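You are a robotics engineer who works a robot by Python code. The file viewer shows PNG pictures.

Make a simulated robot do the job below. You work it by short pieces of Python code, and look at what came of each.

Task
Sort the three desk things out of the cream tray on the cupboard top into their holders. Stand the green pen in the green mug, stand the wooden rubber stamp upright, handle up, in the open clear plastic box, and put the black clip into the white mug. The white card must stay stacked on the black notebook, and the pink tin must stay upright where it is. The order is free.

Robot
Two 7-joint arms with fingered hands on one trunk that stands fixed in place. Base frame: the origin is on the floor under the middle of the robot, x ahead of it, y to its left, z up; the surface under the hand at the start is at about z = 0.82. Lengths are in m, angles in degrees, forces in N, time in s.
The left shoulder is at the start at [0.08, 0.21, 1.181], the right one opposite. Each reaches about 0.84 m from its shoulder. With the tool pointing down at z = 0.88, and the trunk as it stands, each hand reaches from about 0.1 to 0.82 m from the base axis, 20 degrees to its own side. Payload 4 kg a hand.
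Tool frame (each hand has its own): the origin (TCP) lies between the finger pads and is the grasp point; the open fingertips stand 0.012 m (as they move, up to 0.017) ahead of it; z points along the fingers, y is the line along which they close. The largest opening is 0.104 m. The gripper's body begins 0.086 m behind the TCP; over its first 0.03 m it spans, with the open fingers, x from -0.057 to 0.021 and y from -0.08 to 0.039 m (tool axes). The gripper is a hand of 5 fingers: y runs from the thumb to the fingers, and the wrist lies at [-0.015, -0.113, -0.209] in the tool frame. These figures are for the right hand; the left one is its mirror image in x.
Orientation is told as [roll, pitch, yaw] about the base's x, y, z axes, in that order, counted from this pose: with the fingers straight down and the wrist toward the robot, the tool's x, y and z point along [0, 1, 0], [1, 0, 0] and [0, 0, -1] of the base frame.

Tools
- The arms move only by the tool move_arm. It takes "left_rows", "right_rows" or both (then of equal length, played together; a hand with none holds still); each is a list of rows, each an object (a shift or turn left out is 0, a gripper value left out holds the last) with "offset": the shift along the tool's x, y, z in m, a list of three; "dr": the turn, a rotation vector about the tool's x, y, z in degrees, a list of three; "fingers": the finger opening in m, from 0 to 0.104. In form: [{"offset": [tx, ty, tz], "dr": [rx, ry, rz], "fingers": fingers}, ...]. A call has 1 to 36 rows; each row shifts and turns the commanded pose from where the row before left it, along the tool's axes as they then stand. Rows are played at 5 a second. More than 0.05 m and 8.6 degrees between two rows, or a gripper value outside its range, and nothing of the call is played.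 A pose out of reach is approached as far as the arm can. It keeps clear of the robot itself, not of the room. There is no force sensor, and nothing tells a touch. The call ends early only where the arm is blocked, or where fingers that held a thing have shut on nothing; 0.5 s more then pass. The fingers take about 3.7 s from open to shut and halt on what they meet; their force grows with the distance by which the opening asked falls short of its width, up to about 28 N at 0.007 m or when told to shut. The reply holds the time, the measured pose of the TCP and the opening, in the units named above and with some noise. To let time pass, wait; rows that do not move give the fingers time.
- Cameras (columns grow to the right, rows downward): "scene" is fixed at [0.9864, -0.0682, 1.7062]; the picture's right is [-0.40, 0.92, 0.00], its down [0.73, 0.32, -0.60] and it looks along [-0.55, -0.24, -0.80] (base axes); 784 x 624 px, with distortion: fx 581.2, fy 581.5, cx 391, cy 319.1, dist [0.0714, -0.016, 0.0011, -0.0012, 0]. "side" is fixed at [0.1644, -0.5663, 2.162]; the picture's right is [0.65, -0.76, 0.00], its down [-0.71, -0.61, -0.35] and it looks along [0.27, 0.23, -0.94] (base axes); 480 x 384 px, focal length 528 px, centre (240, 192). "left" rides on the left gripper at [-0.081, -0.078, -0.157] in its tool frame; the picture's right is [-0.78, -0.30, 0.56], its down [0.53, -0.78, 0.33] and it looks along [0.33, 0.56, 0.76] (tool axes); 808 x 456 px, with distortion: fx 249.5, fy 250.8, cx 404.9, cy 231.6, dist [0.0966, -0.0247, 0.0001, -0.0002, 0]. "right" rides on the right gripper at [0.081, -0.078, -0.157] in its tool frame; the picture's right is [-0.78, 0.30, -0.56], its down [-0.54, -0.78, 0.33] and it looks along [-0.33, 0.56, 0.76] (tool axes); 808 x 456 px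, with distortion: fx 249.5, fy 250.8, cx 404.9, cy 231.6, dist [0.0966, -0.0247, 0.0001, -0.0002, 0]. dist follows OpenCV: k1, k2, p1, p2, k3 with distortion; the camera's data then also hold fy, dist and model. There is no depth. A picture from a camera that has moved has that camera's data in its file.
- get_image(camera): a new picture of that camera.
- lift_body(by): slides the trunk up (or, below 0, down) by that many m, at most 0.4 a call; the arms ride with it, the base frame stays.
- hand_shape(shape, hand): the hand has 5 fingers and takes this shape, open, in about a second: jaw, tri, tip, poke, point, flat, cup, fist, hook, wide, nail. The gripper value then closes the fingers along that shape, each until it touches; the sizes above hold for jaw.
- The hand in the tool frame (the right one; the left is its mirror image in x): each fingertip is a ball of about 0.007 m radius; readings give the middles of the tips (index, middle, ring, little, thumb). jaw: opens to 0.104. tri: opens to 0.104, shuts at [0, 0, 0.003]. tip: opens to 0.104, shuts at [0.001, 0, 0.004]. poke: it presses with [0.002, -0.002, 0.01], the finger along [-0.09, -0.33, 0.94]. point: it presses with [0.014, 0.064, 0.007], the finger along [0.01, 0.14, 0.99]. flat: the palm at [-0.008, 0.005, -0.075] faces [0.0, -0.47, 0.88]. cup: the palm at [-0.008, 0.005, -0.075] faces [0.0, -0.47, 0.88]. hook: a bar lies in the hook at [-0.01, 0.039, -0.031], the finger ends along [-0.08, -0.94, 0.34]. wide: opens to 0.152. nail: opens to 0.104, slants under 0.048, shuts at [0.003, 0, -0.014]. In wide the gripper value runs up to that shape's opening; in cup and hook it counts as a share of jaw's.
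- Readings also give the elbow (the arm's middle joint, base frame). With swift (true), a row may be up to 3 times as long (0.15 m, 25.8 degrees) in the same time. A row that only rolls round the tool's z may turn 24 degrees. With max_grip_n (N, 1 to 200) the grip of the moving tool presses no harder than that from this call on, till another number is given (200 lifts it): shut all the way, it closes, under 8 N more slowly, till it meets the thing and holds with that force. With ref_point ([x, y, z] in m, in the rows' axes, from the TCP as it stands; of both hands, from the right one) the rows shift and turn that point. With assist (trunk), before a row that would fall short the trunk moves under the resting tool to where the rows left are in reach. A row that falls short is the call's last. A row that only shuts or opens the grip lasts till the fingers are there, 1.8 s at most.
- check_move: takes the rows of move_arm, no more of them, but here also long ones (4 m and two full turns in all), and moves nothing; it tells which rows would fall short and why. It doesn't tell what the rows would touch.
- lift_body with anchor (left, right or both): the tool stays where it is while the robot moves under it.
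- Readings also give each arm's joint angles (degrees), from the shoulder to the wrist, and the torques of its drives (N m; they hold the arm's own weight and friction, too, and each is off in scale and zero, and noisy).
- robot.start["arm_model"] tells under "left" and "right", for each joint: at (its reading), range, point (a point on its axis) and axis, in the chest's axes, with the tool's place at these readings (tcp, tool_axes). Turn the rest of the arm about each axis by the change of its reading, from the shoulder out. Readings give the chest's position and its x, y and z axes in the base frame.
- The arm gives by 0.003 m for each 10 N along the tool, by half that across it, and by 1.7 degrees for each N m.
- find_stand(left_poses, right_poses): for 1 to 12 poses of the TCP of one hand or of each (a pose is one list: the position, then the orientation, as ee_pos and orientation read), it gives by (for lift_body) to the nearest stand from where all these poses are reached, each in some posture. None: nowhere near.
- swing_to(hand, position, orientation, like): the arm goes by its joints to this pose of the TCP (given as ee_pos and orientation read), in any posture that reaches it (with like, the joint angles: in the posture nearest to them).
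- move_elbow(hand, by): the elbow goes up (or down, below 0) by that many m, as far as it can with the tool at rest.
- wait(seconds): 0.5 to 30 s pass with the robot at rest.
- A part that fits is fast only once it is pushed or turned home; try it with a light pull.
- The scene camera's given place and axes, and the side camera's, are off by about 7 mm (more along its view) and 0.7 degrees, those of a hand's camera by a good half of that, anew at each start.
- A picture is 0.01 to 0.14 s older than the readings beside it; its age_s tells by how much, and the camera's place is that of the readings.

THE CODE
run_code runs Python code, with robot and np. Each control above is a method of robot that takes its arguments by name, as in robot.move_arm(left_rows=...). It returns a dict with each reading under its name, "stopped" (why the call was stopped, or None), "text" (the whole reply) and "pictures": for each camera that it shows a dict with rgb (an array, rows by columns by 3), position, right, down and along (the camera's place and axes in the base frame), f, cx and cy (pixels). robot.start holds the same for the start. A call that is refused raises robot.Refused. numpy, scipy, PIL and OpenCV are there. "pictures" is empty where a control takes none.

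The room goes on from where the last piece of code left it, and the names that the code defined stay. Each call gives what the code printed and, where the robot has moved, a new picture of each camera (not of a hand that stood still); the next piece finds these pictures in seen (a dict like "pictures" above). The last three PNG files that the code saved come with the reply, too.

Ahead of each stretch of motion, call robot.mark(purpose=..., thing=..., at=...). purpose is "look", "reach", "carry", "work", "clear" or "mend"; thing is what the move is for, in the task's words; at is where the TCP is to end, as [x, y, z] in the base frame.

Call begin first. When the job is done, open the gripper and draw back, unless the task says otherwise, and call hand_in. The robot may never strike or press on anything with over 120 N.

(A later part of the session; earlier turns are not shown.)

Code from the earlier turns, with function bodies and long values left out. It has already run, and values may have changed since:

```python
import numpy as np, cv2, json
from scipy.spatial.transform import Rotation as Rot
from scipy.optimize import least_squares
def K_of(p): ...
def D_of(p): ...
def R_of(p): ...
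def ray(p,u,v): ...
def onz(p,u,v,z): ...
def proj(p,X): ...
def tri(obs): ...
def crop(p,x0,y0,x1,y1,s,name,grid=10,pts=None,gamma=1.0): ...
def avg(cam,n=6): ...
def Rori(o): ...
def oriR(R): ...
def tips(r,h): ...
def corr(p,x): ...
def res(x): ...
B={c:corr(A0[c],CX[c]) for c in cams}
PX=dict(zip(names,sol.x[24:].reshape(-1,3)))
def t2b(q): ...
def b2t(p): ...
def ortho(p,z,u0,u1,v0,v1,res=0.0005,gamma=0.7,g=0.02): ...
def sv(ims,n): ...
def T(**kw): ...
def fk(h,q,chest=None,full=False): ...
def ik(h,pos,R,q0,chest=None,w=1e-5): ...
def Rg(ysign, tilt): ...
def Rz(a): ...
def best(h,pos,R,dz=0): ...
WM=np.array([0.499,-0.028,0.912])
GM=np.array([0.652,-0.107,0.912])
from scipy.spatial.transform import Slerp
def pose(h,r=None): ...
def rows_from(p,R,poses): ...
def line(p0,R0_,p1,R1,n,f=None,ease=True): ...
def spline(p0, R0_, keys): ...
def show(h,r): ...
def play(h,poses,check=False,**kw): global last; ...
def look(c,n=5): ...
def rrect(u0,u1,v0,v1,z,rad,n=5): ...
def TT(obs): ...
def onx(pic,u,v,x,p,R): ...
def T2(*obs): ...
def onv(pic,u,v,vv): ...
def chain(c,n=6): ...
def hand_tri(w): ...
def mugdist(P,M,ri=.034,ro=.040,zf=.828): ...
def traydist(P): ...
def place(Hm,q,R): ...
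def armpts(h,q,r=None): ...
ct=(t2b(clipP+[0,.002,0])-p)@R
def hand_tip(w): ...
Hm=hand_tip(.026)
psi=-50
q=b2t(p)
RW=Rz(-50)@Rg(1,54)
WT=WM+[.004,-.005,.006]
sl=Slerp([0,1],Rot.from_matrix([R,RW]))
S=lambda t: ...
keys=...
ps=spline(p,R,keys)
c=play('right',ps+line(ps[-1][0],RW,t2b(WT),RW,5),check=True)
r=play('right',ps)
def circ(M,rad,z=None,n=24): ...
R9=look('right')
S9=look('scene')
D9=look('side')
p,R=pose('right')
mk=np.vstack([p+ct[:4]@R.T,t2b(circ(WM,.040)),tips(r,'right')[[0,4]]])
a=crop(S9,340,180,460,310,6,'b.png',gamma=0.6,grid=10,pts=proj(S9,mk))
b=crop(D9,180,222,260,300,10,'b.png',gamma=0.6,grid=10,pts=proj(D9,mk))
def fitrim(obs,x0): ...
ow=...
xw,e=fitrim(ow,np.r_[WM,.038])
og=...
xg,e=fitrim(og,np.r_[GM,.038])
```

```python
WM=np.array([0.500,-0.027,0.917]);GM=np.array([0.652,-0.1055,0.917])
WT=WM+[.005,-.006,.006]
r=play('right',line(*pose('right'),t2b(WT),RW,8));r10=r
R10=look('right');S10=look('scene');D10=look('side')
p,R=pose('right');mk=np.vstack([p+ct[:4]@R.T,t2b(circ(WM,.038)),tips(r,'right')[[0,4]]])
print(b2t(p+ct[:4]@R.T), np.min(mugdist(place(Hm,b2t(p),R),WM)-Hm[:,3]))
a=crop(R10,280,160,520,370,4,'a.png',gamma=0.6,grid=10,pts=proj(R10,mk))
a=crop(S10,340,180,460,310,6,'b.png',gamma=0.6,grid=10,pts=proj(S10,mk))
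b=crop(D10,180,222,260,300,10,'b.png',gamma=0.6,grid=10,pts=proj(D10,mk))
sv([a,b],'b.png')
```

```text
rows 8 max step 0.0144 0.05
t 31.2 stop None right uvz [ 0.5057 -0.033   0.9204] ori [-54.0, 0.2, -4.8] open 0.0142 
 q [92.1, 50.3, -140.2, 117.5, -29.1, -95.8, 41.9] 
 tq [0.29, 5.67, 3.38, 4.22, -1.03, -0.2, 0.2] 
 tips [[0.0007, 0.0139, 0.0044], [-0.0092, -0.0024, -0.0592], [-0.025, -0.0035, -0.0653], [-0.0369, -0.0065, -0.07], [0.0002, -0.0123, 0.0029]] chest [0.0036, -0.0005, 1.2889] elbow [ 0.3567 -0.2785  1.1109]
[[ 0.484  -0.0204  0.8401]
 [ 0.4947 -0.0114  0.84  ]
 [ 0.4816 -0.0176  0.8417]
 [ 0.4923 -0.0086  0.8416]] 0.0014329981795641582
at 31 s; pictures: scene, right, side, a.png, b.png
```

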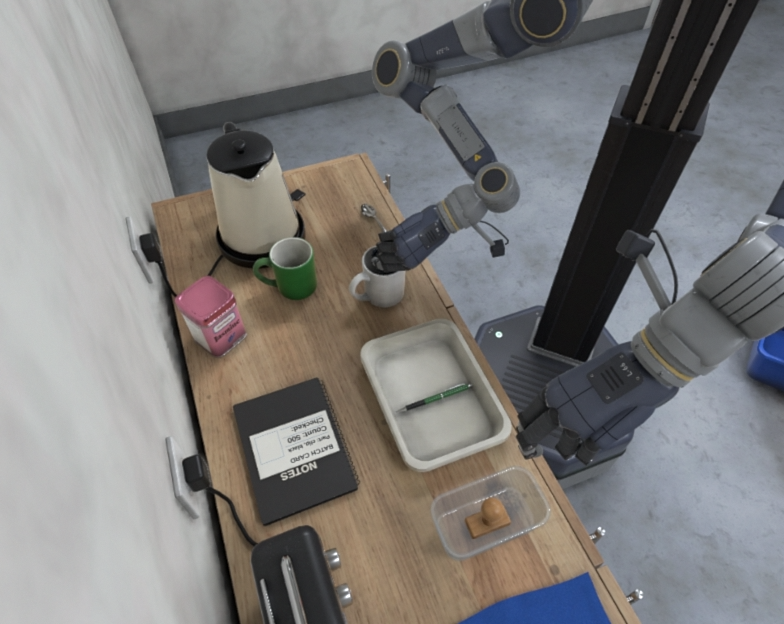

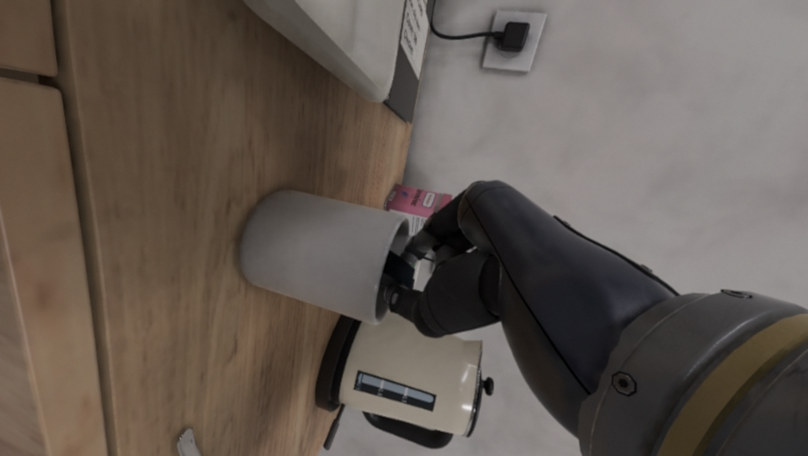

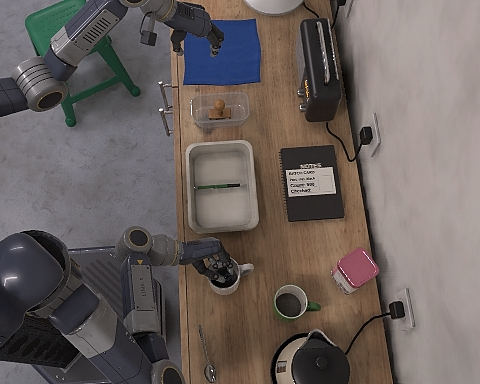

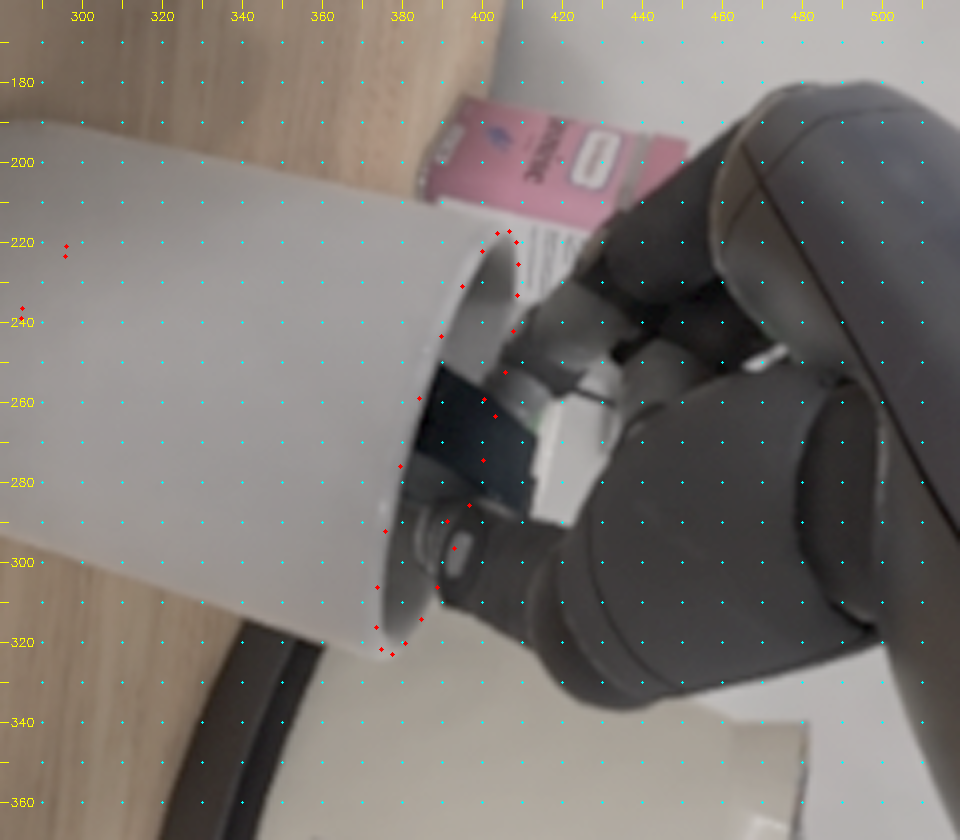

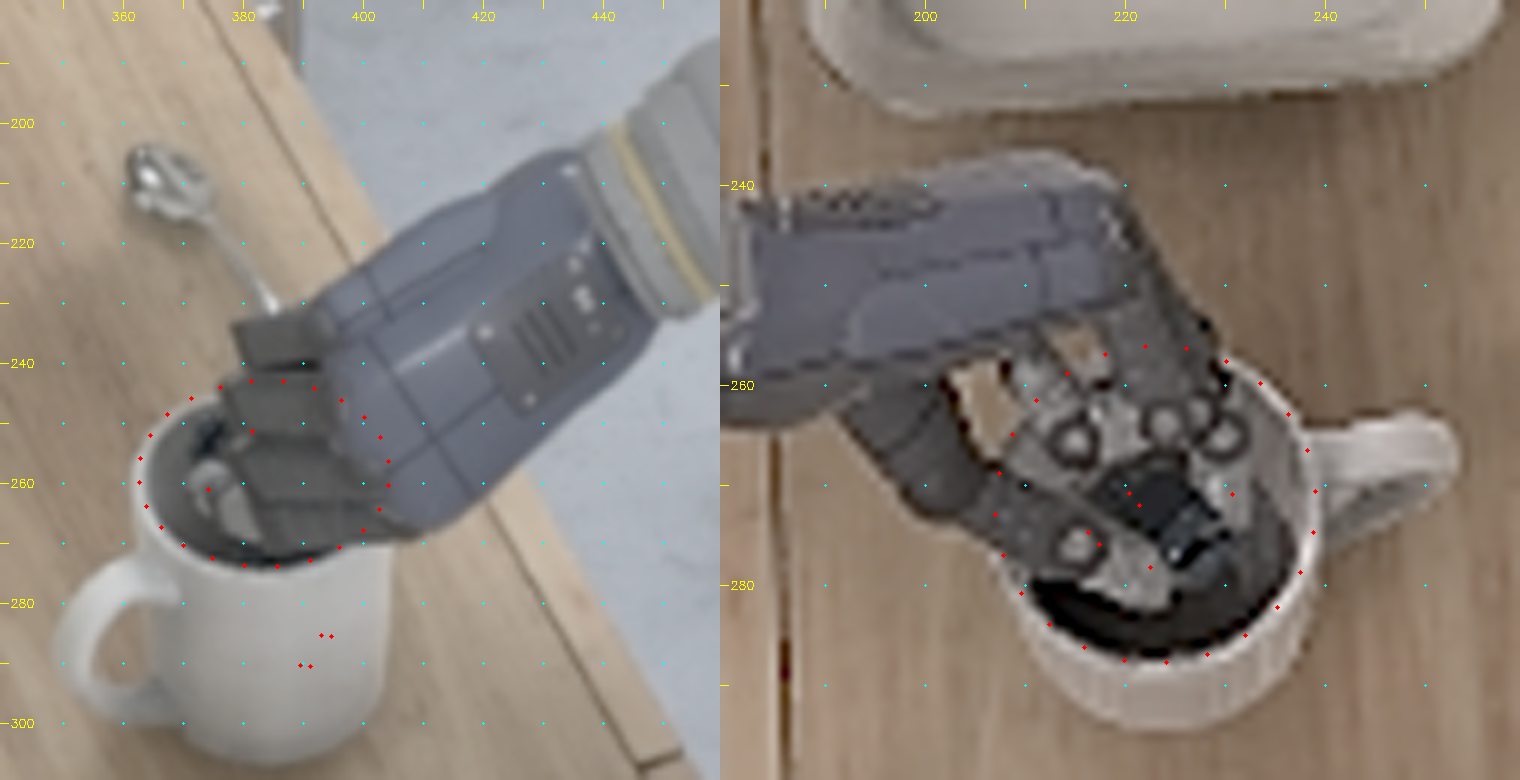

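```python
p,R=pose('right');q=b2t(p)
RP=Rg(1,0)
sl=Slerp([0,1],Rot.from_matrix([R,RP]));S=lambda t:sl(t).as_matrix()
e=t2b(q+[-.004,.022,.065])
robot.mark(purpose='clear',thing='black clip',at=e.tolist())
ps=[(p,R,0.027),(p,R,0.027)]+spline(p,R,[(1,t2b(q+[0,0,.007]),R,.027),(3,t2b(q+[-.002,.005,.037]),S(.02),.027),(5,e,S(.1),.035)])
r=play('right',ps)
S11=look('scene');D11=look('side');R11=look('right')
mk=t2b(circ(WM,.038))
a=crop(S11,340,180,460,310,6,'b.png',gamma=0.6,grid=10,pts=proj(S11,mk))
b=crop(D11,180,222,260,300,10,'b.png',gamma=0.6,grid=10,pts=proj(D11,mk))
sv([a,b],'b.png')
```

```text
rows 7 max step 0.0173 2.88
t 33.9 stop None right uvz [ 0.4999 -0.012   0.9879] ori [-48.9, 2.3, 0.1] open 0.0348 
 q [90.7, 53.2, -127.2, 130.6, -17.1, -97.4, 29.2] 
 tq [0.46, 6.11, 3.22, 3.68, -1.06, 0.09, 0.25] 
 tips [[0.0007, 0.0246, 0.004], [-0.0077, -0.0039, -0.0479], [-0.0254, -0.0066, -0.0555], [-0.0366, -0.008, -0.0621], [0.0005, -0.0248, 0.0034]] chest [0.0037, -0.0004, 1.2889] elbow [ 0.367  -0.2809  1.1197]
at 34 s; pictures: scene, right, side, b.png
```

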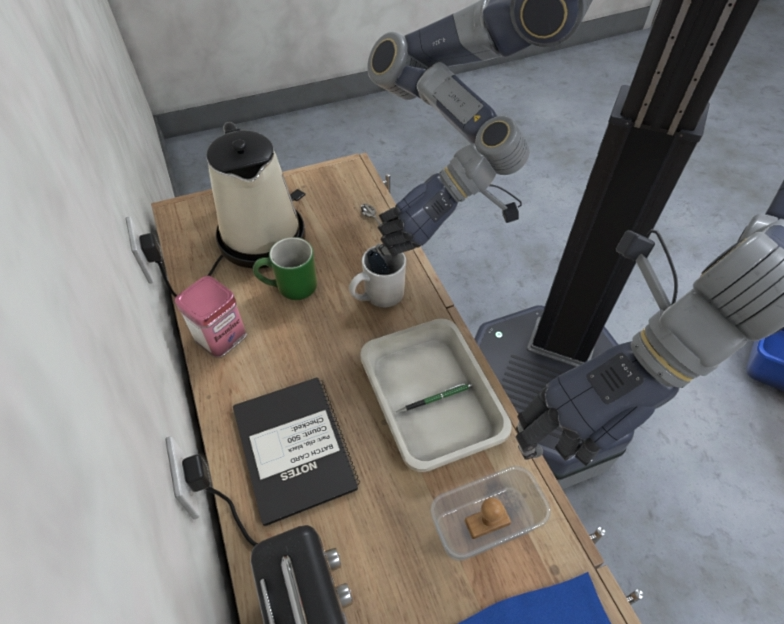

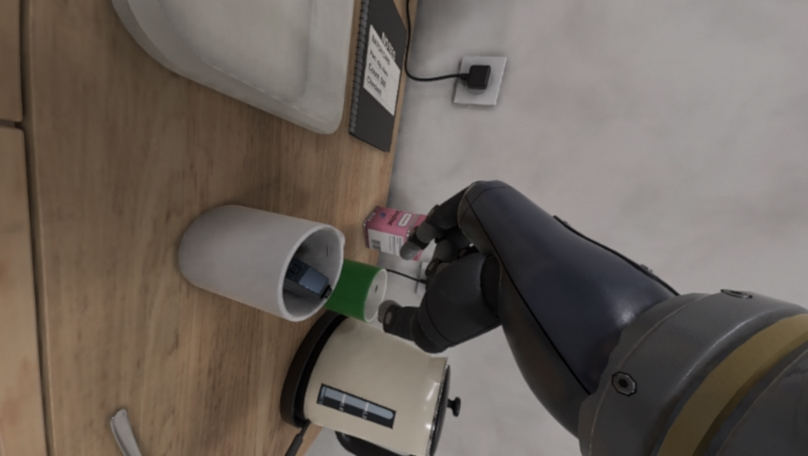

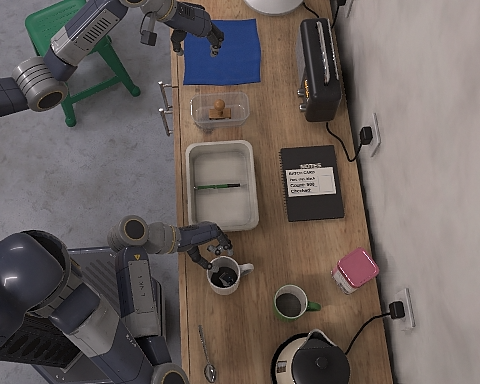

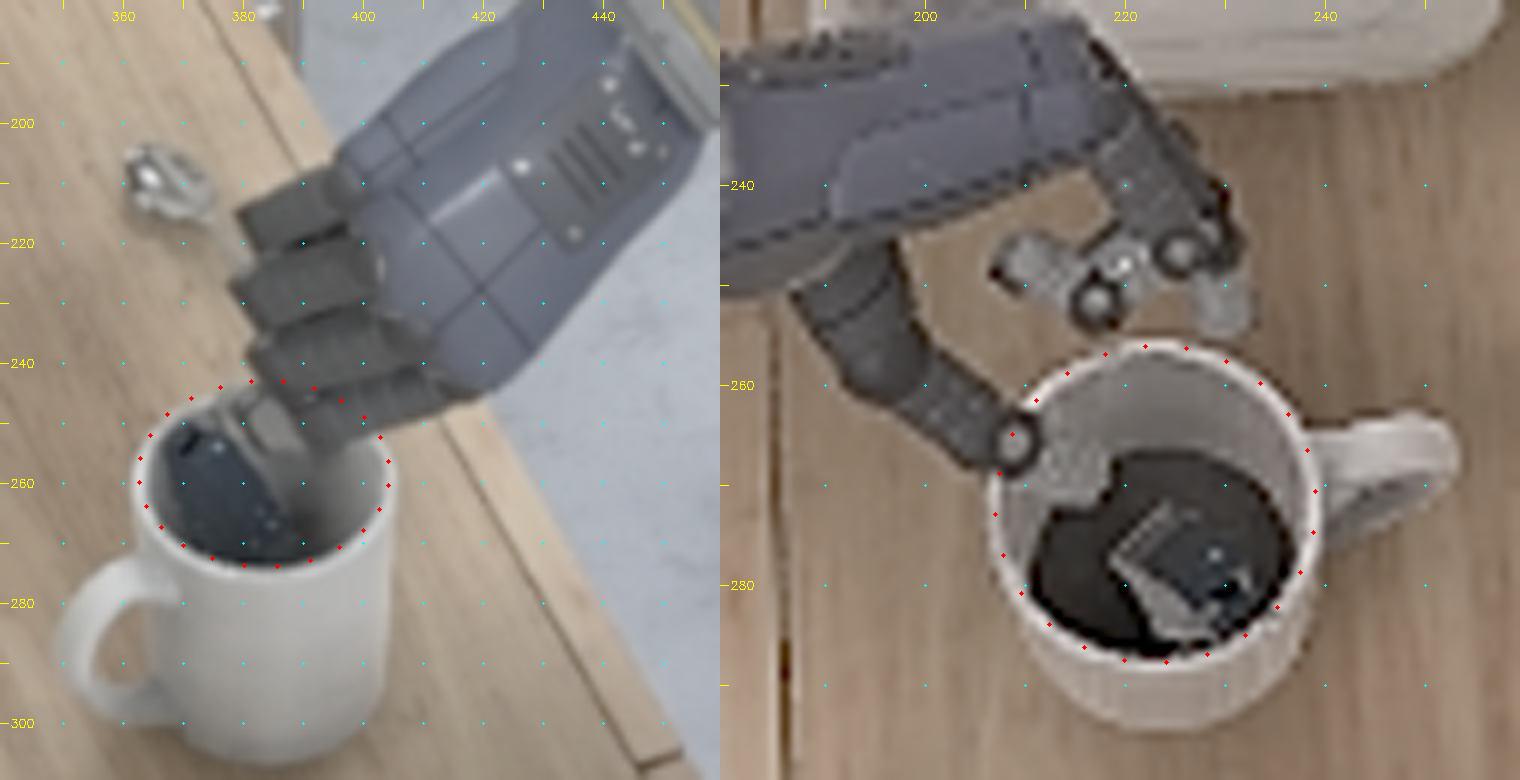

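```python
PG=np.array([0.526,0.2255,0.83])
robot.mark(purpose='reach',thing='green pen',at=t2b([0.528,0.2255,0.82]).tolist())
last=robot.hand_shape(shape='nail',hand='right');show('right',last)
p,R=pose('right');q=b2t(p)
sl=Slerp([0,1],Rot.from_matrix([R,RP]));S=lambda t:sl(t).as_matrix()
pre=t2b([0.528,0.2255,0.852])
ps=spline(p,R,[(1,t2b(q+[.001,.01,0]),S(.04),.022),(7,t2b([.519,.155,.96]),S(.62),.022),(11,t2b([.527,.219,.895]),S(.97),.022),(14,pre,RP,.022)])
c=play('right',ps+line(pre,RP,pre-[0,0,.035],RP,3),check=True)
assert 'every row' in c['text']
r=play('right',ps);r12=r
R12=look('right');L12=look('left');S12=look('scene')
mk=np.vstack([tips(r,'right')[[0,4]],[PX[n] for n in ['pgb','pring','pbs','pend']]])
print(b2t(tips(r,'right')))
crop(R12,290,190,520,370,5,'a.png',gamma=0.55,grid=10,pts=proj(R12,mk))
a=crop(L12,560,110,760,300,4,'b.png',gamma=0.55,grid=10,pts=proj(L12,mk))
b=crop(S12,360,290,500,442,5,'b.png',gamma=0.55,grid=10,pts=proj(S12,mk))
sv([a,b],'b.png')
```

```text
t 34.8 stop None right uvz [ 0.5001 -0.0124  0.9878] ori [-49.0, 2.1, 0.0] open 0.104 
 q [90.8, 53.2, -127.3, 130.5, -17.3, -97.3, 29.3] 
 tq [0.3, 6.05, 3.41, 3.61, -1.0, 0.01, 0.16] 
 tips [[0.0, 0.058, 0.0024], [-0.0077, -0.0039, -0.0479], [-0.0254, -0.0066, -0.0555], [-0.0366, -0.008, -0.0621], [0.0001, -0.059, 0.0021]] chest [0.0036, -0.0005, 1.2889] elbow [ 0.367  -0.2809  1.1197]
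rows 17 max step 0.0319 6.28
every row is in reach
right fingertips at the last pose, as now bent (base frame): [[0.576, -0.173, 0.815], [0.538, -0.223, 0.864], [0.547, -0.237, 0.872], [0.555, -0.246, 0.878], [0.493, -0.256, 0.814]]
rows 14 max step 0.0319 6.28
t 38.1 stop None right uvz [0.5308 0.226  0.8503] ori [0.2, -0.3, 44.8] open 0.0223 
 q [58.2, 48.6, -87.1, 74.1, 70.3, -49.5, -36.1] 
 tq [0.79, 9.33, 4.37, 3.59, 0.33, 0.73, 0.15] 
 tips [[0.0019, 0.0178, -0.014], [-0.008, -0.0034, -0.0476], [-0.0248, -0.007, -0.0545], [-0.0358, -0.0081, -0.0621], [0.0021, -0.0189, -0.016]] chest [0.0039, -0.002, 1.2903] elbow [ 0.4178 -0.1635  1.0911]
[[0.529  0.2437 0.8644]
 [0.5389 0.2223 0.8979]
 [0.5557 0.2186 0.9047]
 [0.5667 0.2174 0.9122]
 [0.5286 0.207  0.8662]]
at 38 s; pictures: scene, right, side, a.png, b.png
```

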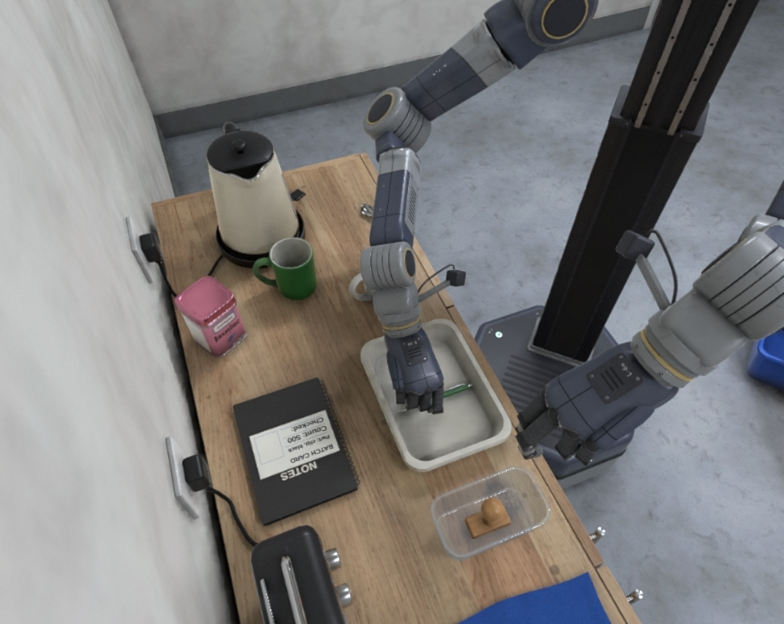

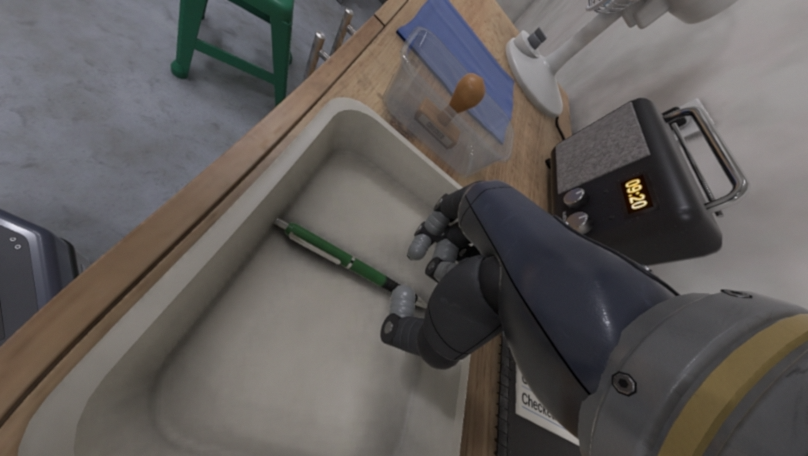

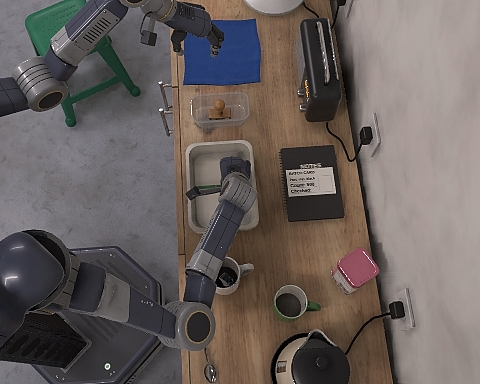

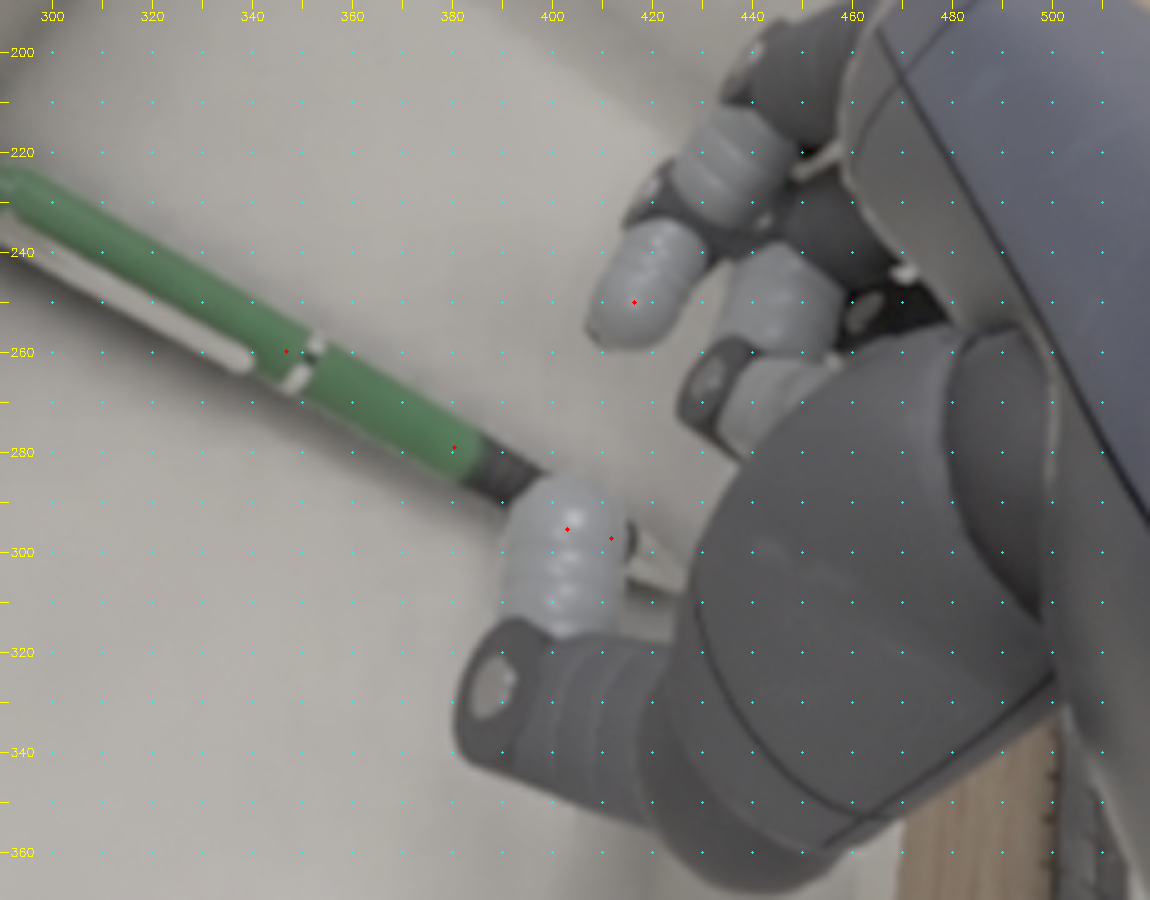

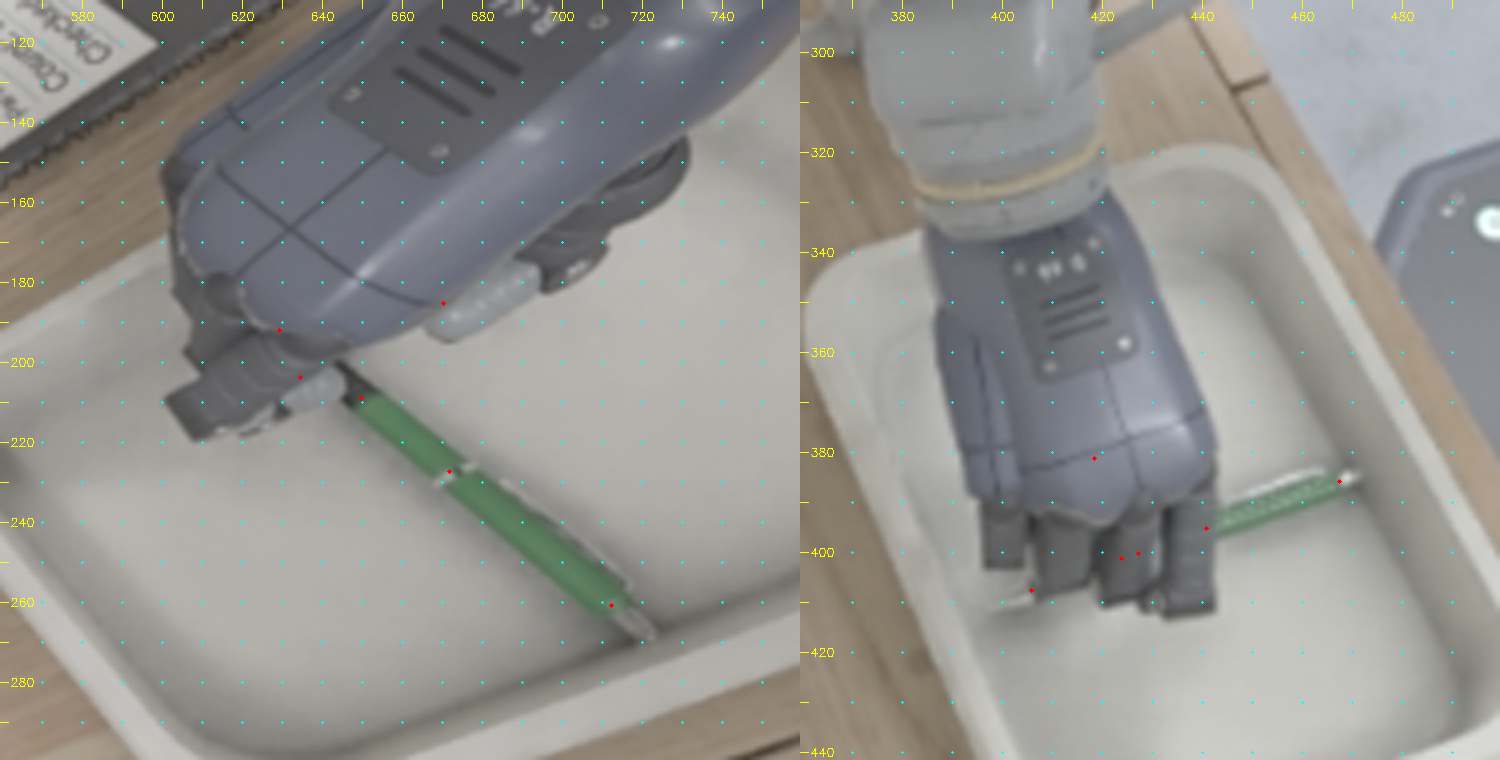

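```python
p,R=pose('right');q=b2t(p)
g=np.array([0.5280,0.2257,0.8125])
ps=spline(p,R,[(1,t2b(q+[-.001,0,-.007]),R,None),(3,t2b(g+[0,0,.011]),RP,None),(6,t2b(g),RP,None)])
r=play('right',ps);r13=r
R13=look('right');L13=look('left');S13=look('scene')
mk=np.vstack([tips(r,'right')[[0,4]],[PX[n] for n in ['pgb','pring','pbs','pend']]])
print(b2t(tips(r,'right')))
crop(R13,290,190,520,370,5,'a.png',gamma=0.55,grid=10,pts=proj(R13,mk))
a=crop(L13,560,110,760,300,4,'b.png',gamma=0.55,grid=10,pts=proj(L13,mk))
b=crop(S13,360,290,500,442,5,'b.png',gamma=0.55,grid=10,pts=proj(S13,mk))
sv([a,b],'b.png')
```

```text
rows 6 max step 0.0106 0.21
t 39.7 stop None right uvz [0.5264 0.2264 0.8161] ori [-0.1, 0.1, 45.0] open 0.0224 
 q [56.2, 45.6, -87.0, 68.7, 70.4, -46.3, -40.5] 
 tq [0.54, 7.85, 2.81, 2.19, -0.06, 0.21, -0.01] 
 tips [[0.0032, 0.0171, -0.0157], [-0.008, -0.0034, -0.0476], [-0.0248, -0.007, -0.0545], [-0.0358, -0.0081, -0.0621], [0.0021, -0.0189, -0.016]] chest [0.0022, -0.0013, 1.291] elbow [ 0.412  -0.1549  1.0793]
[[0.5231 0.2435 0.8318]
 [0.5343 0.2231 0.8637]
 [0.5511 0.2195 0.8707]
 [0.5621 0.2184 0.8783]
 [0.5242 0.2075 0.8321]]
at 40 s; pictures: scene, right, side, a.png, b.png
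```

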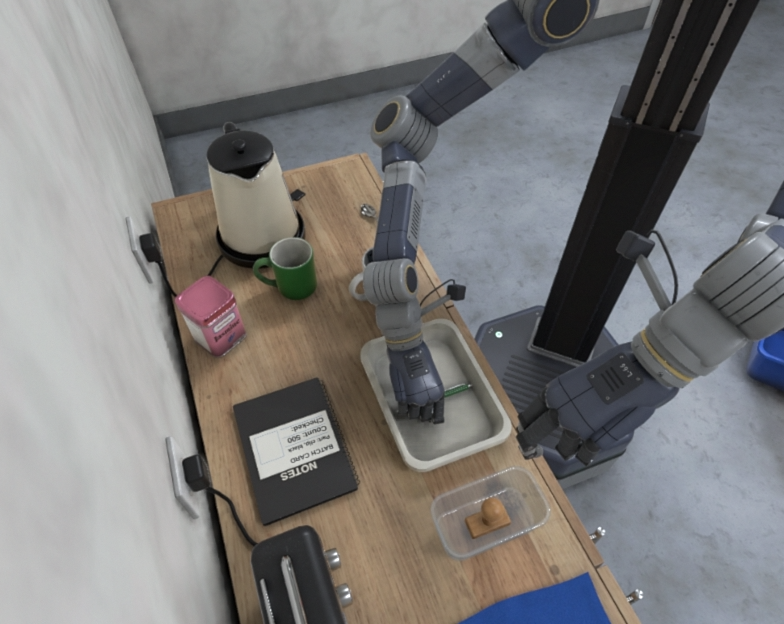

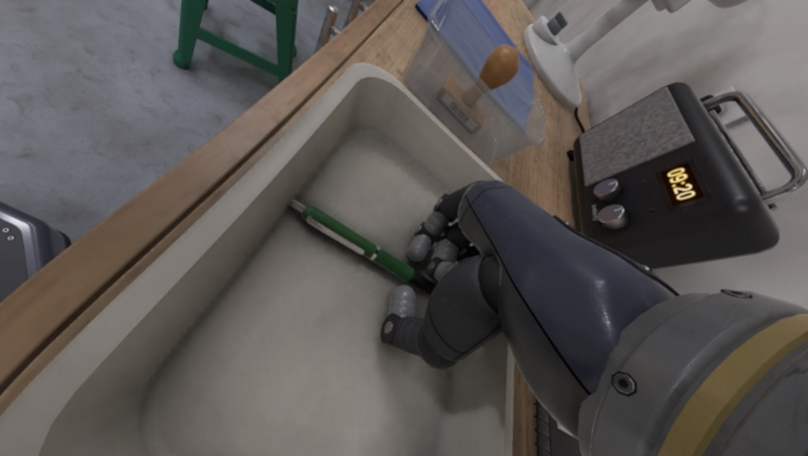

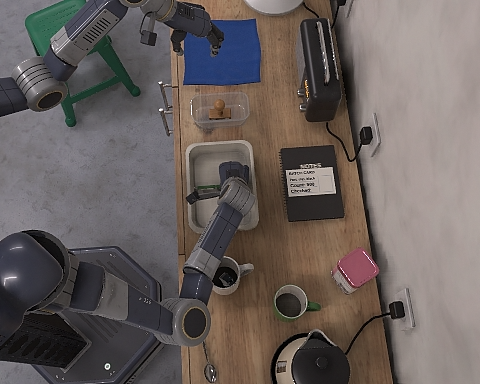

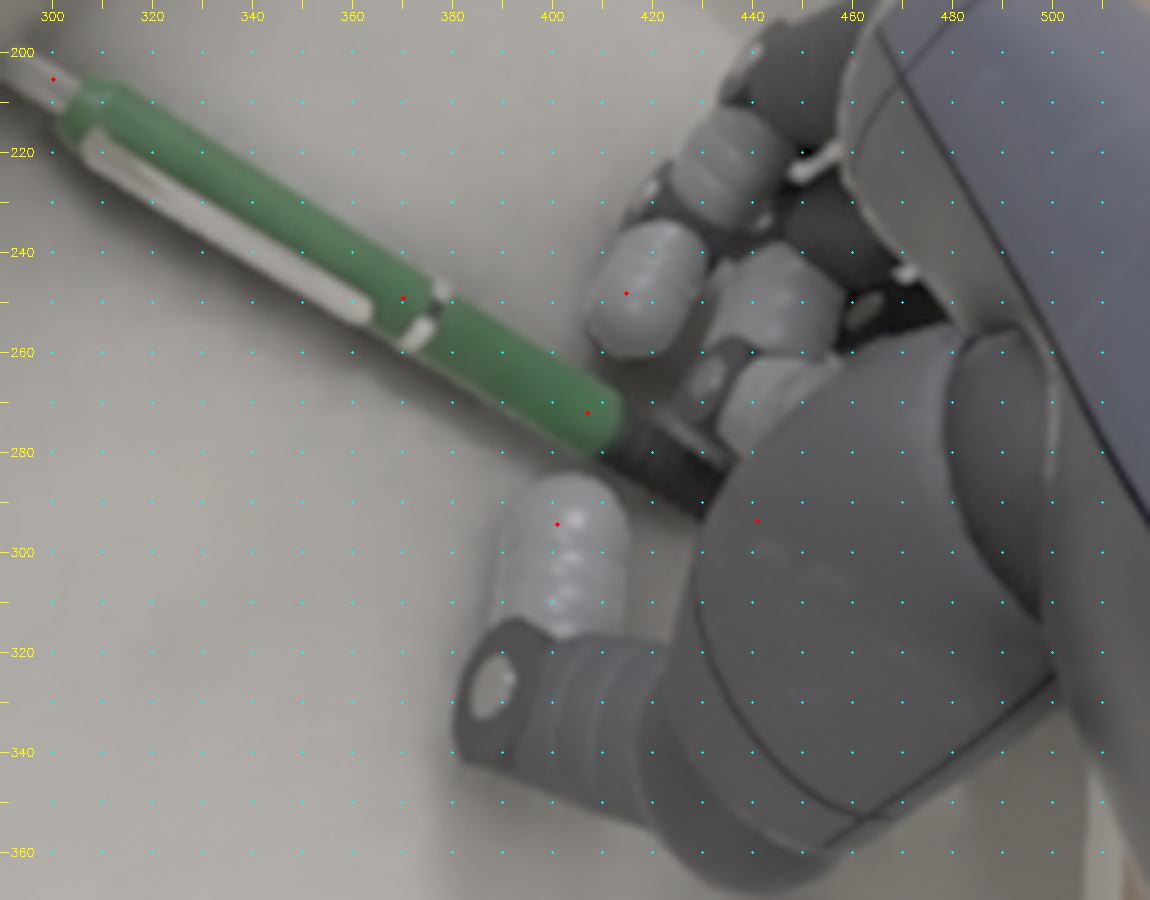

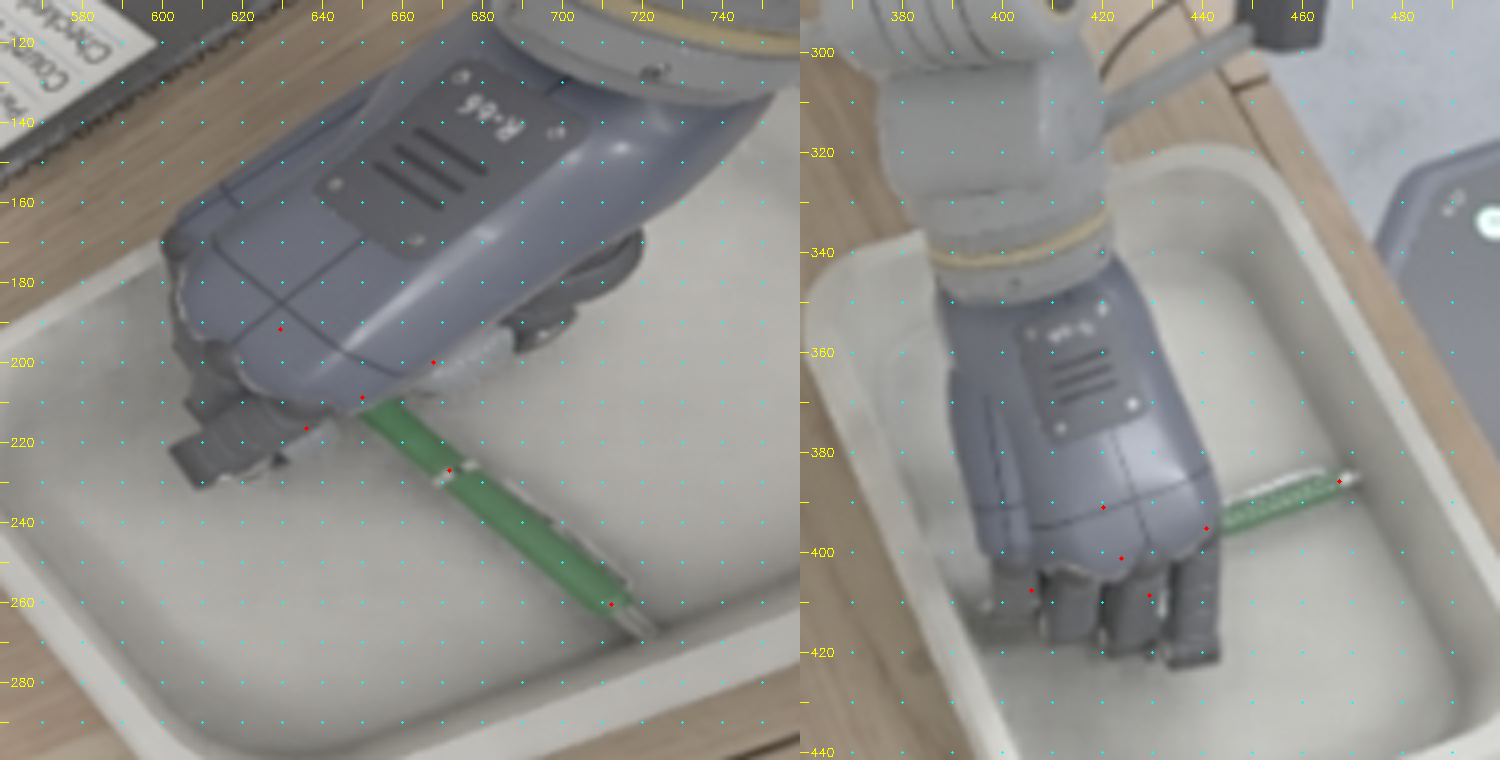

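```python
last=robot.move_arm(right_rows=[{'fingers':0.0}],max_grip_n=5);show('right',last);r=r14=last
R14=look('right');L14=look('left')
mk=np.vstack([tips(r,'right')[[0,4]],[PX[n] for n in ['pgb','pring','pbs','pend']]])
print(b2t(tips(r,'right')))
crop(R14,270,180,500,360,5,'a.png',gamma=0.55,grid=10,pts=proj(R14,mk))
a=crop(L14,560,110,760,300,4,'b.png',gamma=0.55,grid=10,pts=proj(L14,mk))
```

```text
t 41.2 stop None right uvz [0.5264 0.2271 0.8163] ori [-0.1, 0.1, 45.0] open 0.0068 
 q [56.2, 45.6, -87.0, 68.7, 70.4, -46.3, -40.5] 
 tq [0.85, 7.91, 2.84, 2.3, -0.13, -0.01, 0.07] 
 tips [[0.0039, 0.0097, -0.0155], [-0.0075, -0.0031, -0.052], [-0.0251, -0.0069, -0.0601], [-0.0356, -0.008, -0.0662], [0.0016, -0.0119, -0.0163]] chest [0.0025, -0.0011, 1.291] elbow [ 0.412  -0.1549  1.0793]
[[0.5225 0.2368 0.8318]
 [0.5339 0.224  0.8683]
 [0.5514 0.2203 0.8765]
 [0.5619 0.2192 0.8826]
 [0.5248 0.2152 0.8326]]
at 41 s; pictures: scene, right, side, a.png, b.png
```

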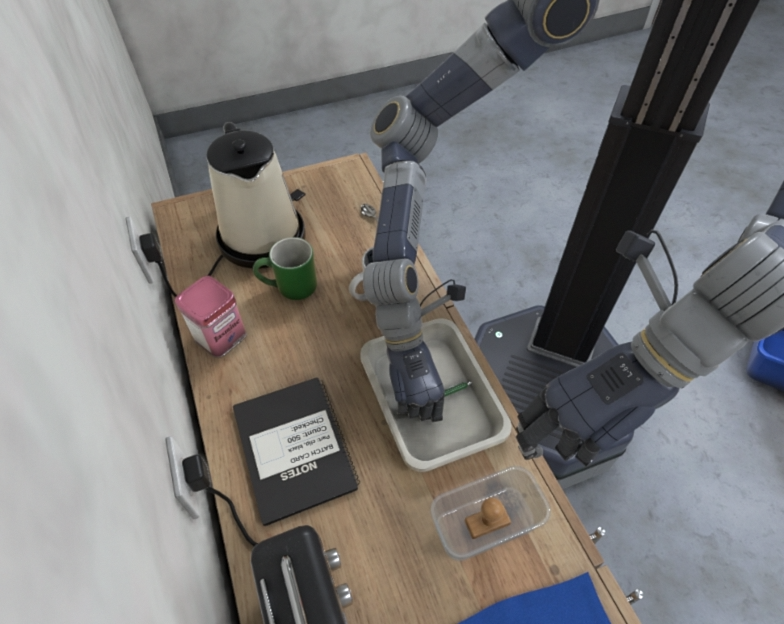

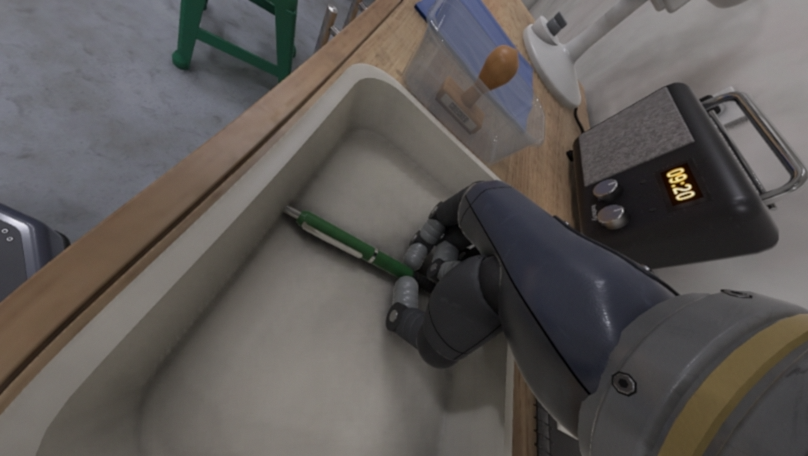

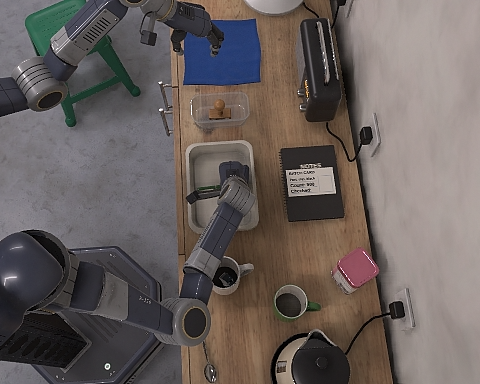

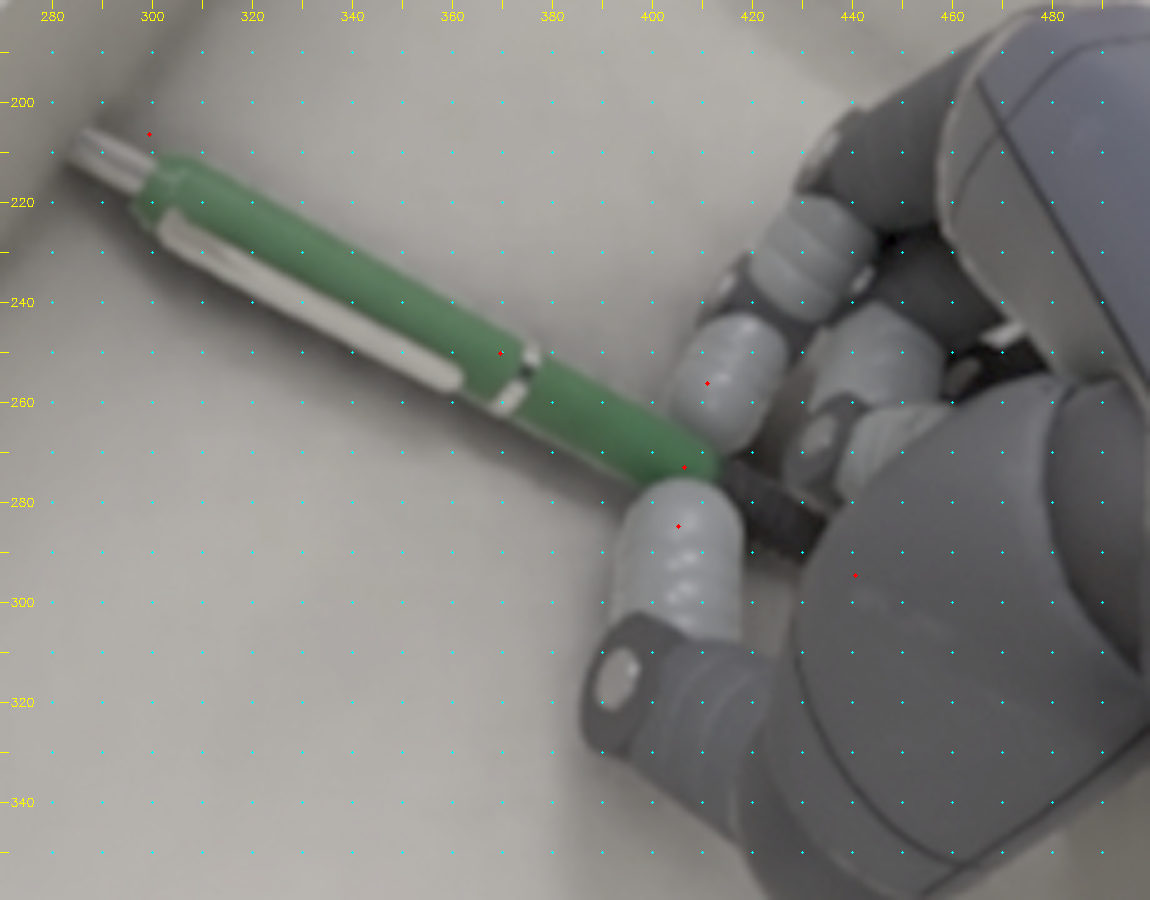

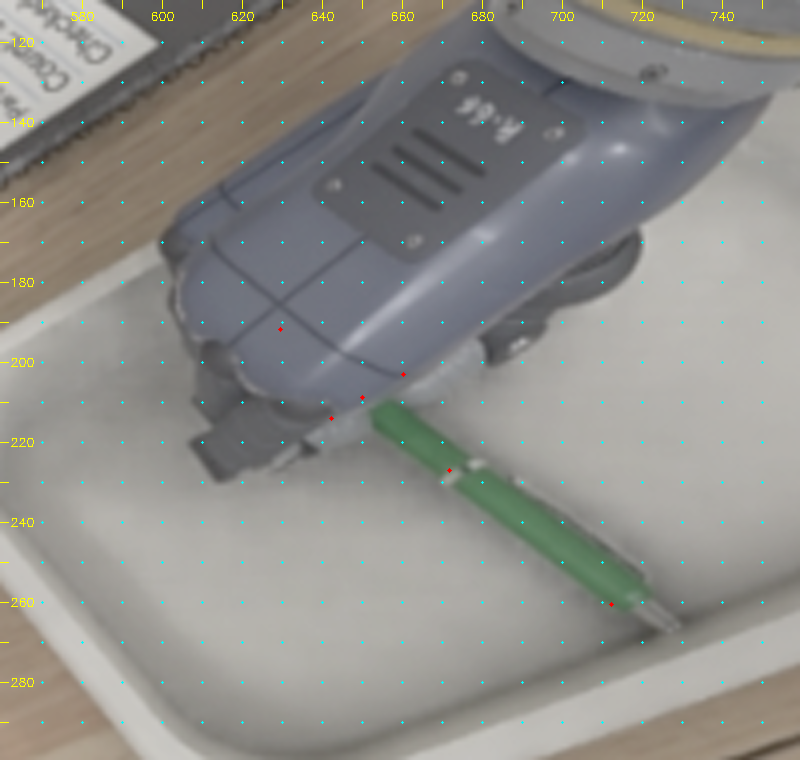

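```python
robot.mark(purpose='carry',thing='green pen',at=t2b(GM+[.015,-.005,.012]).tolist())
last=robot.move_arm(right_rows=[{'offset':[0,0,-d]} for d in [.005,.007,.008,.008,.008,.008,.008]]);show('right',last);r=r15=last
R15=look('right');L15=look('left');S15=look('scene');D15=look('side')
mk=np.vstack([tips(r,'right')[[0,4]]])
print(b2t(tips(r,'right')))
crop(R15,270,180,500,360,5,'a.png',gamma=0.55,grid=10,pts=proj(R15,mk))
a=crop(L15,590,110,790,300,4,'b.png',gamma=0.55,grid=10,pts=proj(L15,mk))
b=crop(S15,360,290,500,442,5,'b.png',gamma=0.55,grid=10,pts=proj(S15,mk))
sv([a,b],'b.png')
```

```text
t 43.1 stop None right uvz [0.5262 0.2266 0.8651] ori [-0.1, 0.4, 45.3] open 0.0051 
 q [58.2, 49.9, -86.5, 76.6, 69.3, -51.8, -33.6] 
 tq [0.64, 9.67, 5.35, 3.71, 0.41, 0.62, 0.15] 
 tips [[0.0041, 0.0095, -0.0149], [-0.0082, -0.0026, -0.0567], [-0.0249, -0.0053, -0.0646], [-0.0367, -0.0062, -0.0692], [0.0029, -0.0104, -0.0153]] chest [0.0037, -0.001, 1.2904] elbow [ 0.4223 -0.1611  1.0967]
[[0.5221 0.2361 0.8799]
 [0.5343 0.2244 0.9218]
 [0.551  0.2218 0.9298]
 [0.5628 0.221  0.9344]
 [0.5234 0.2162 0.8805]]
at 43 s; pictures: scene, right, side, a.png, b.png
```

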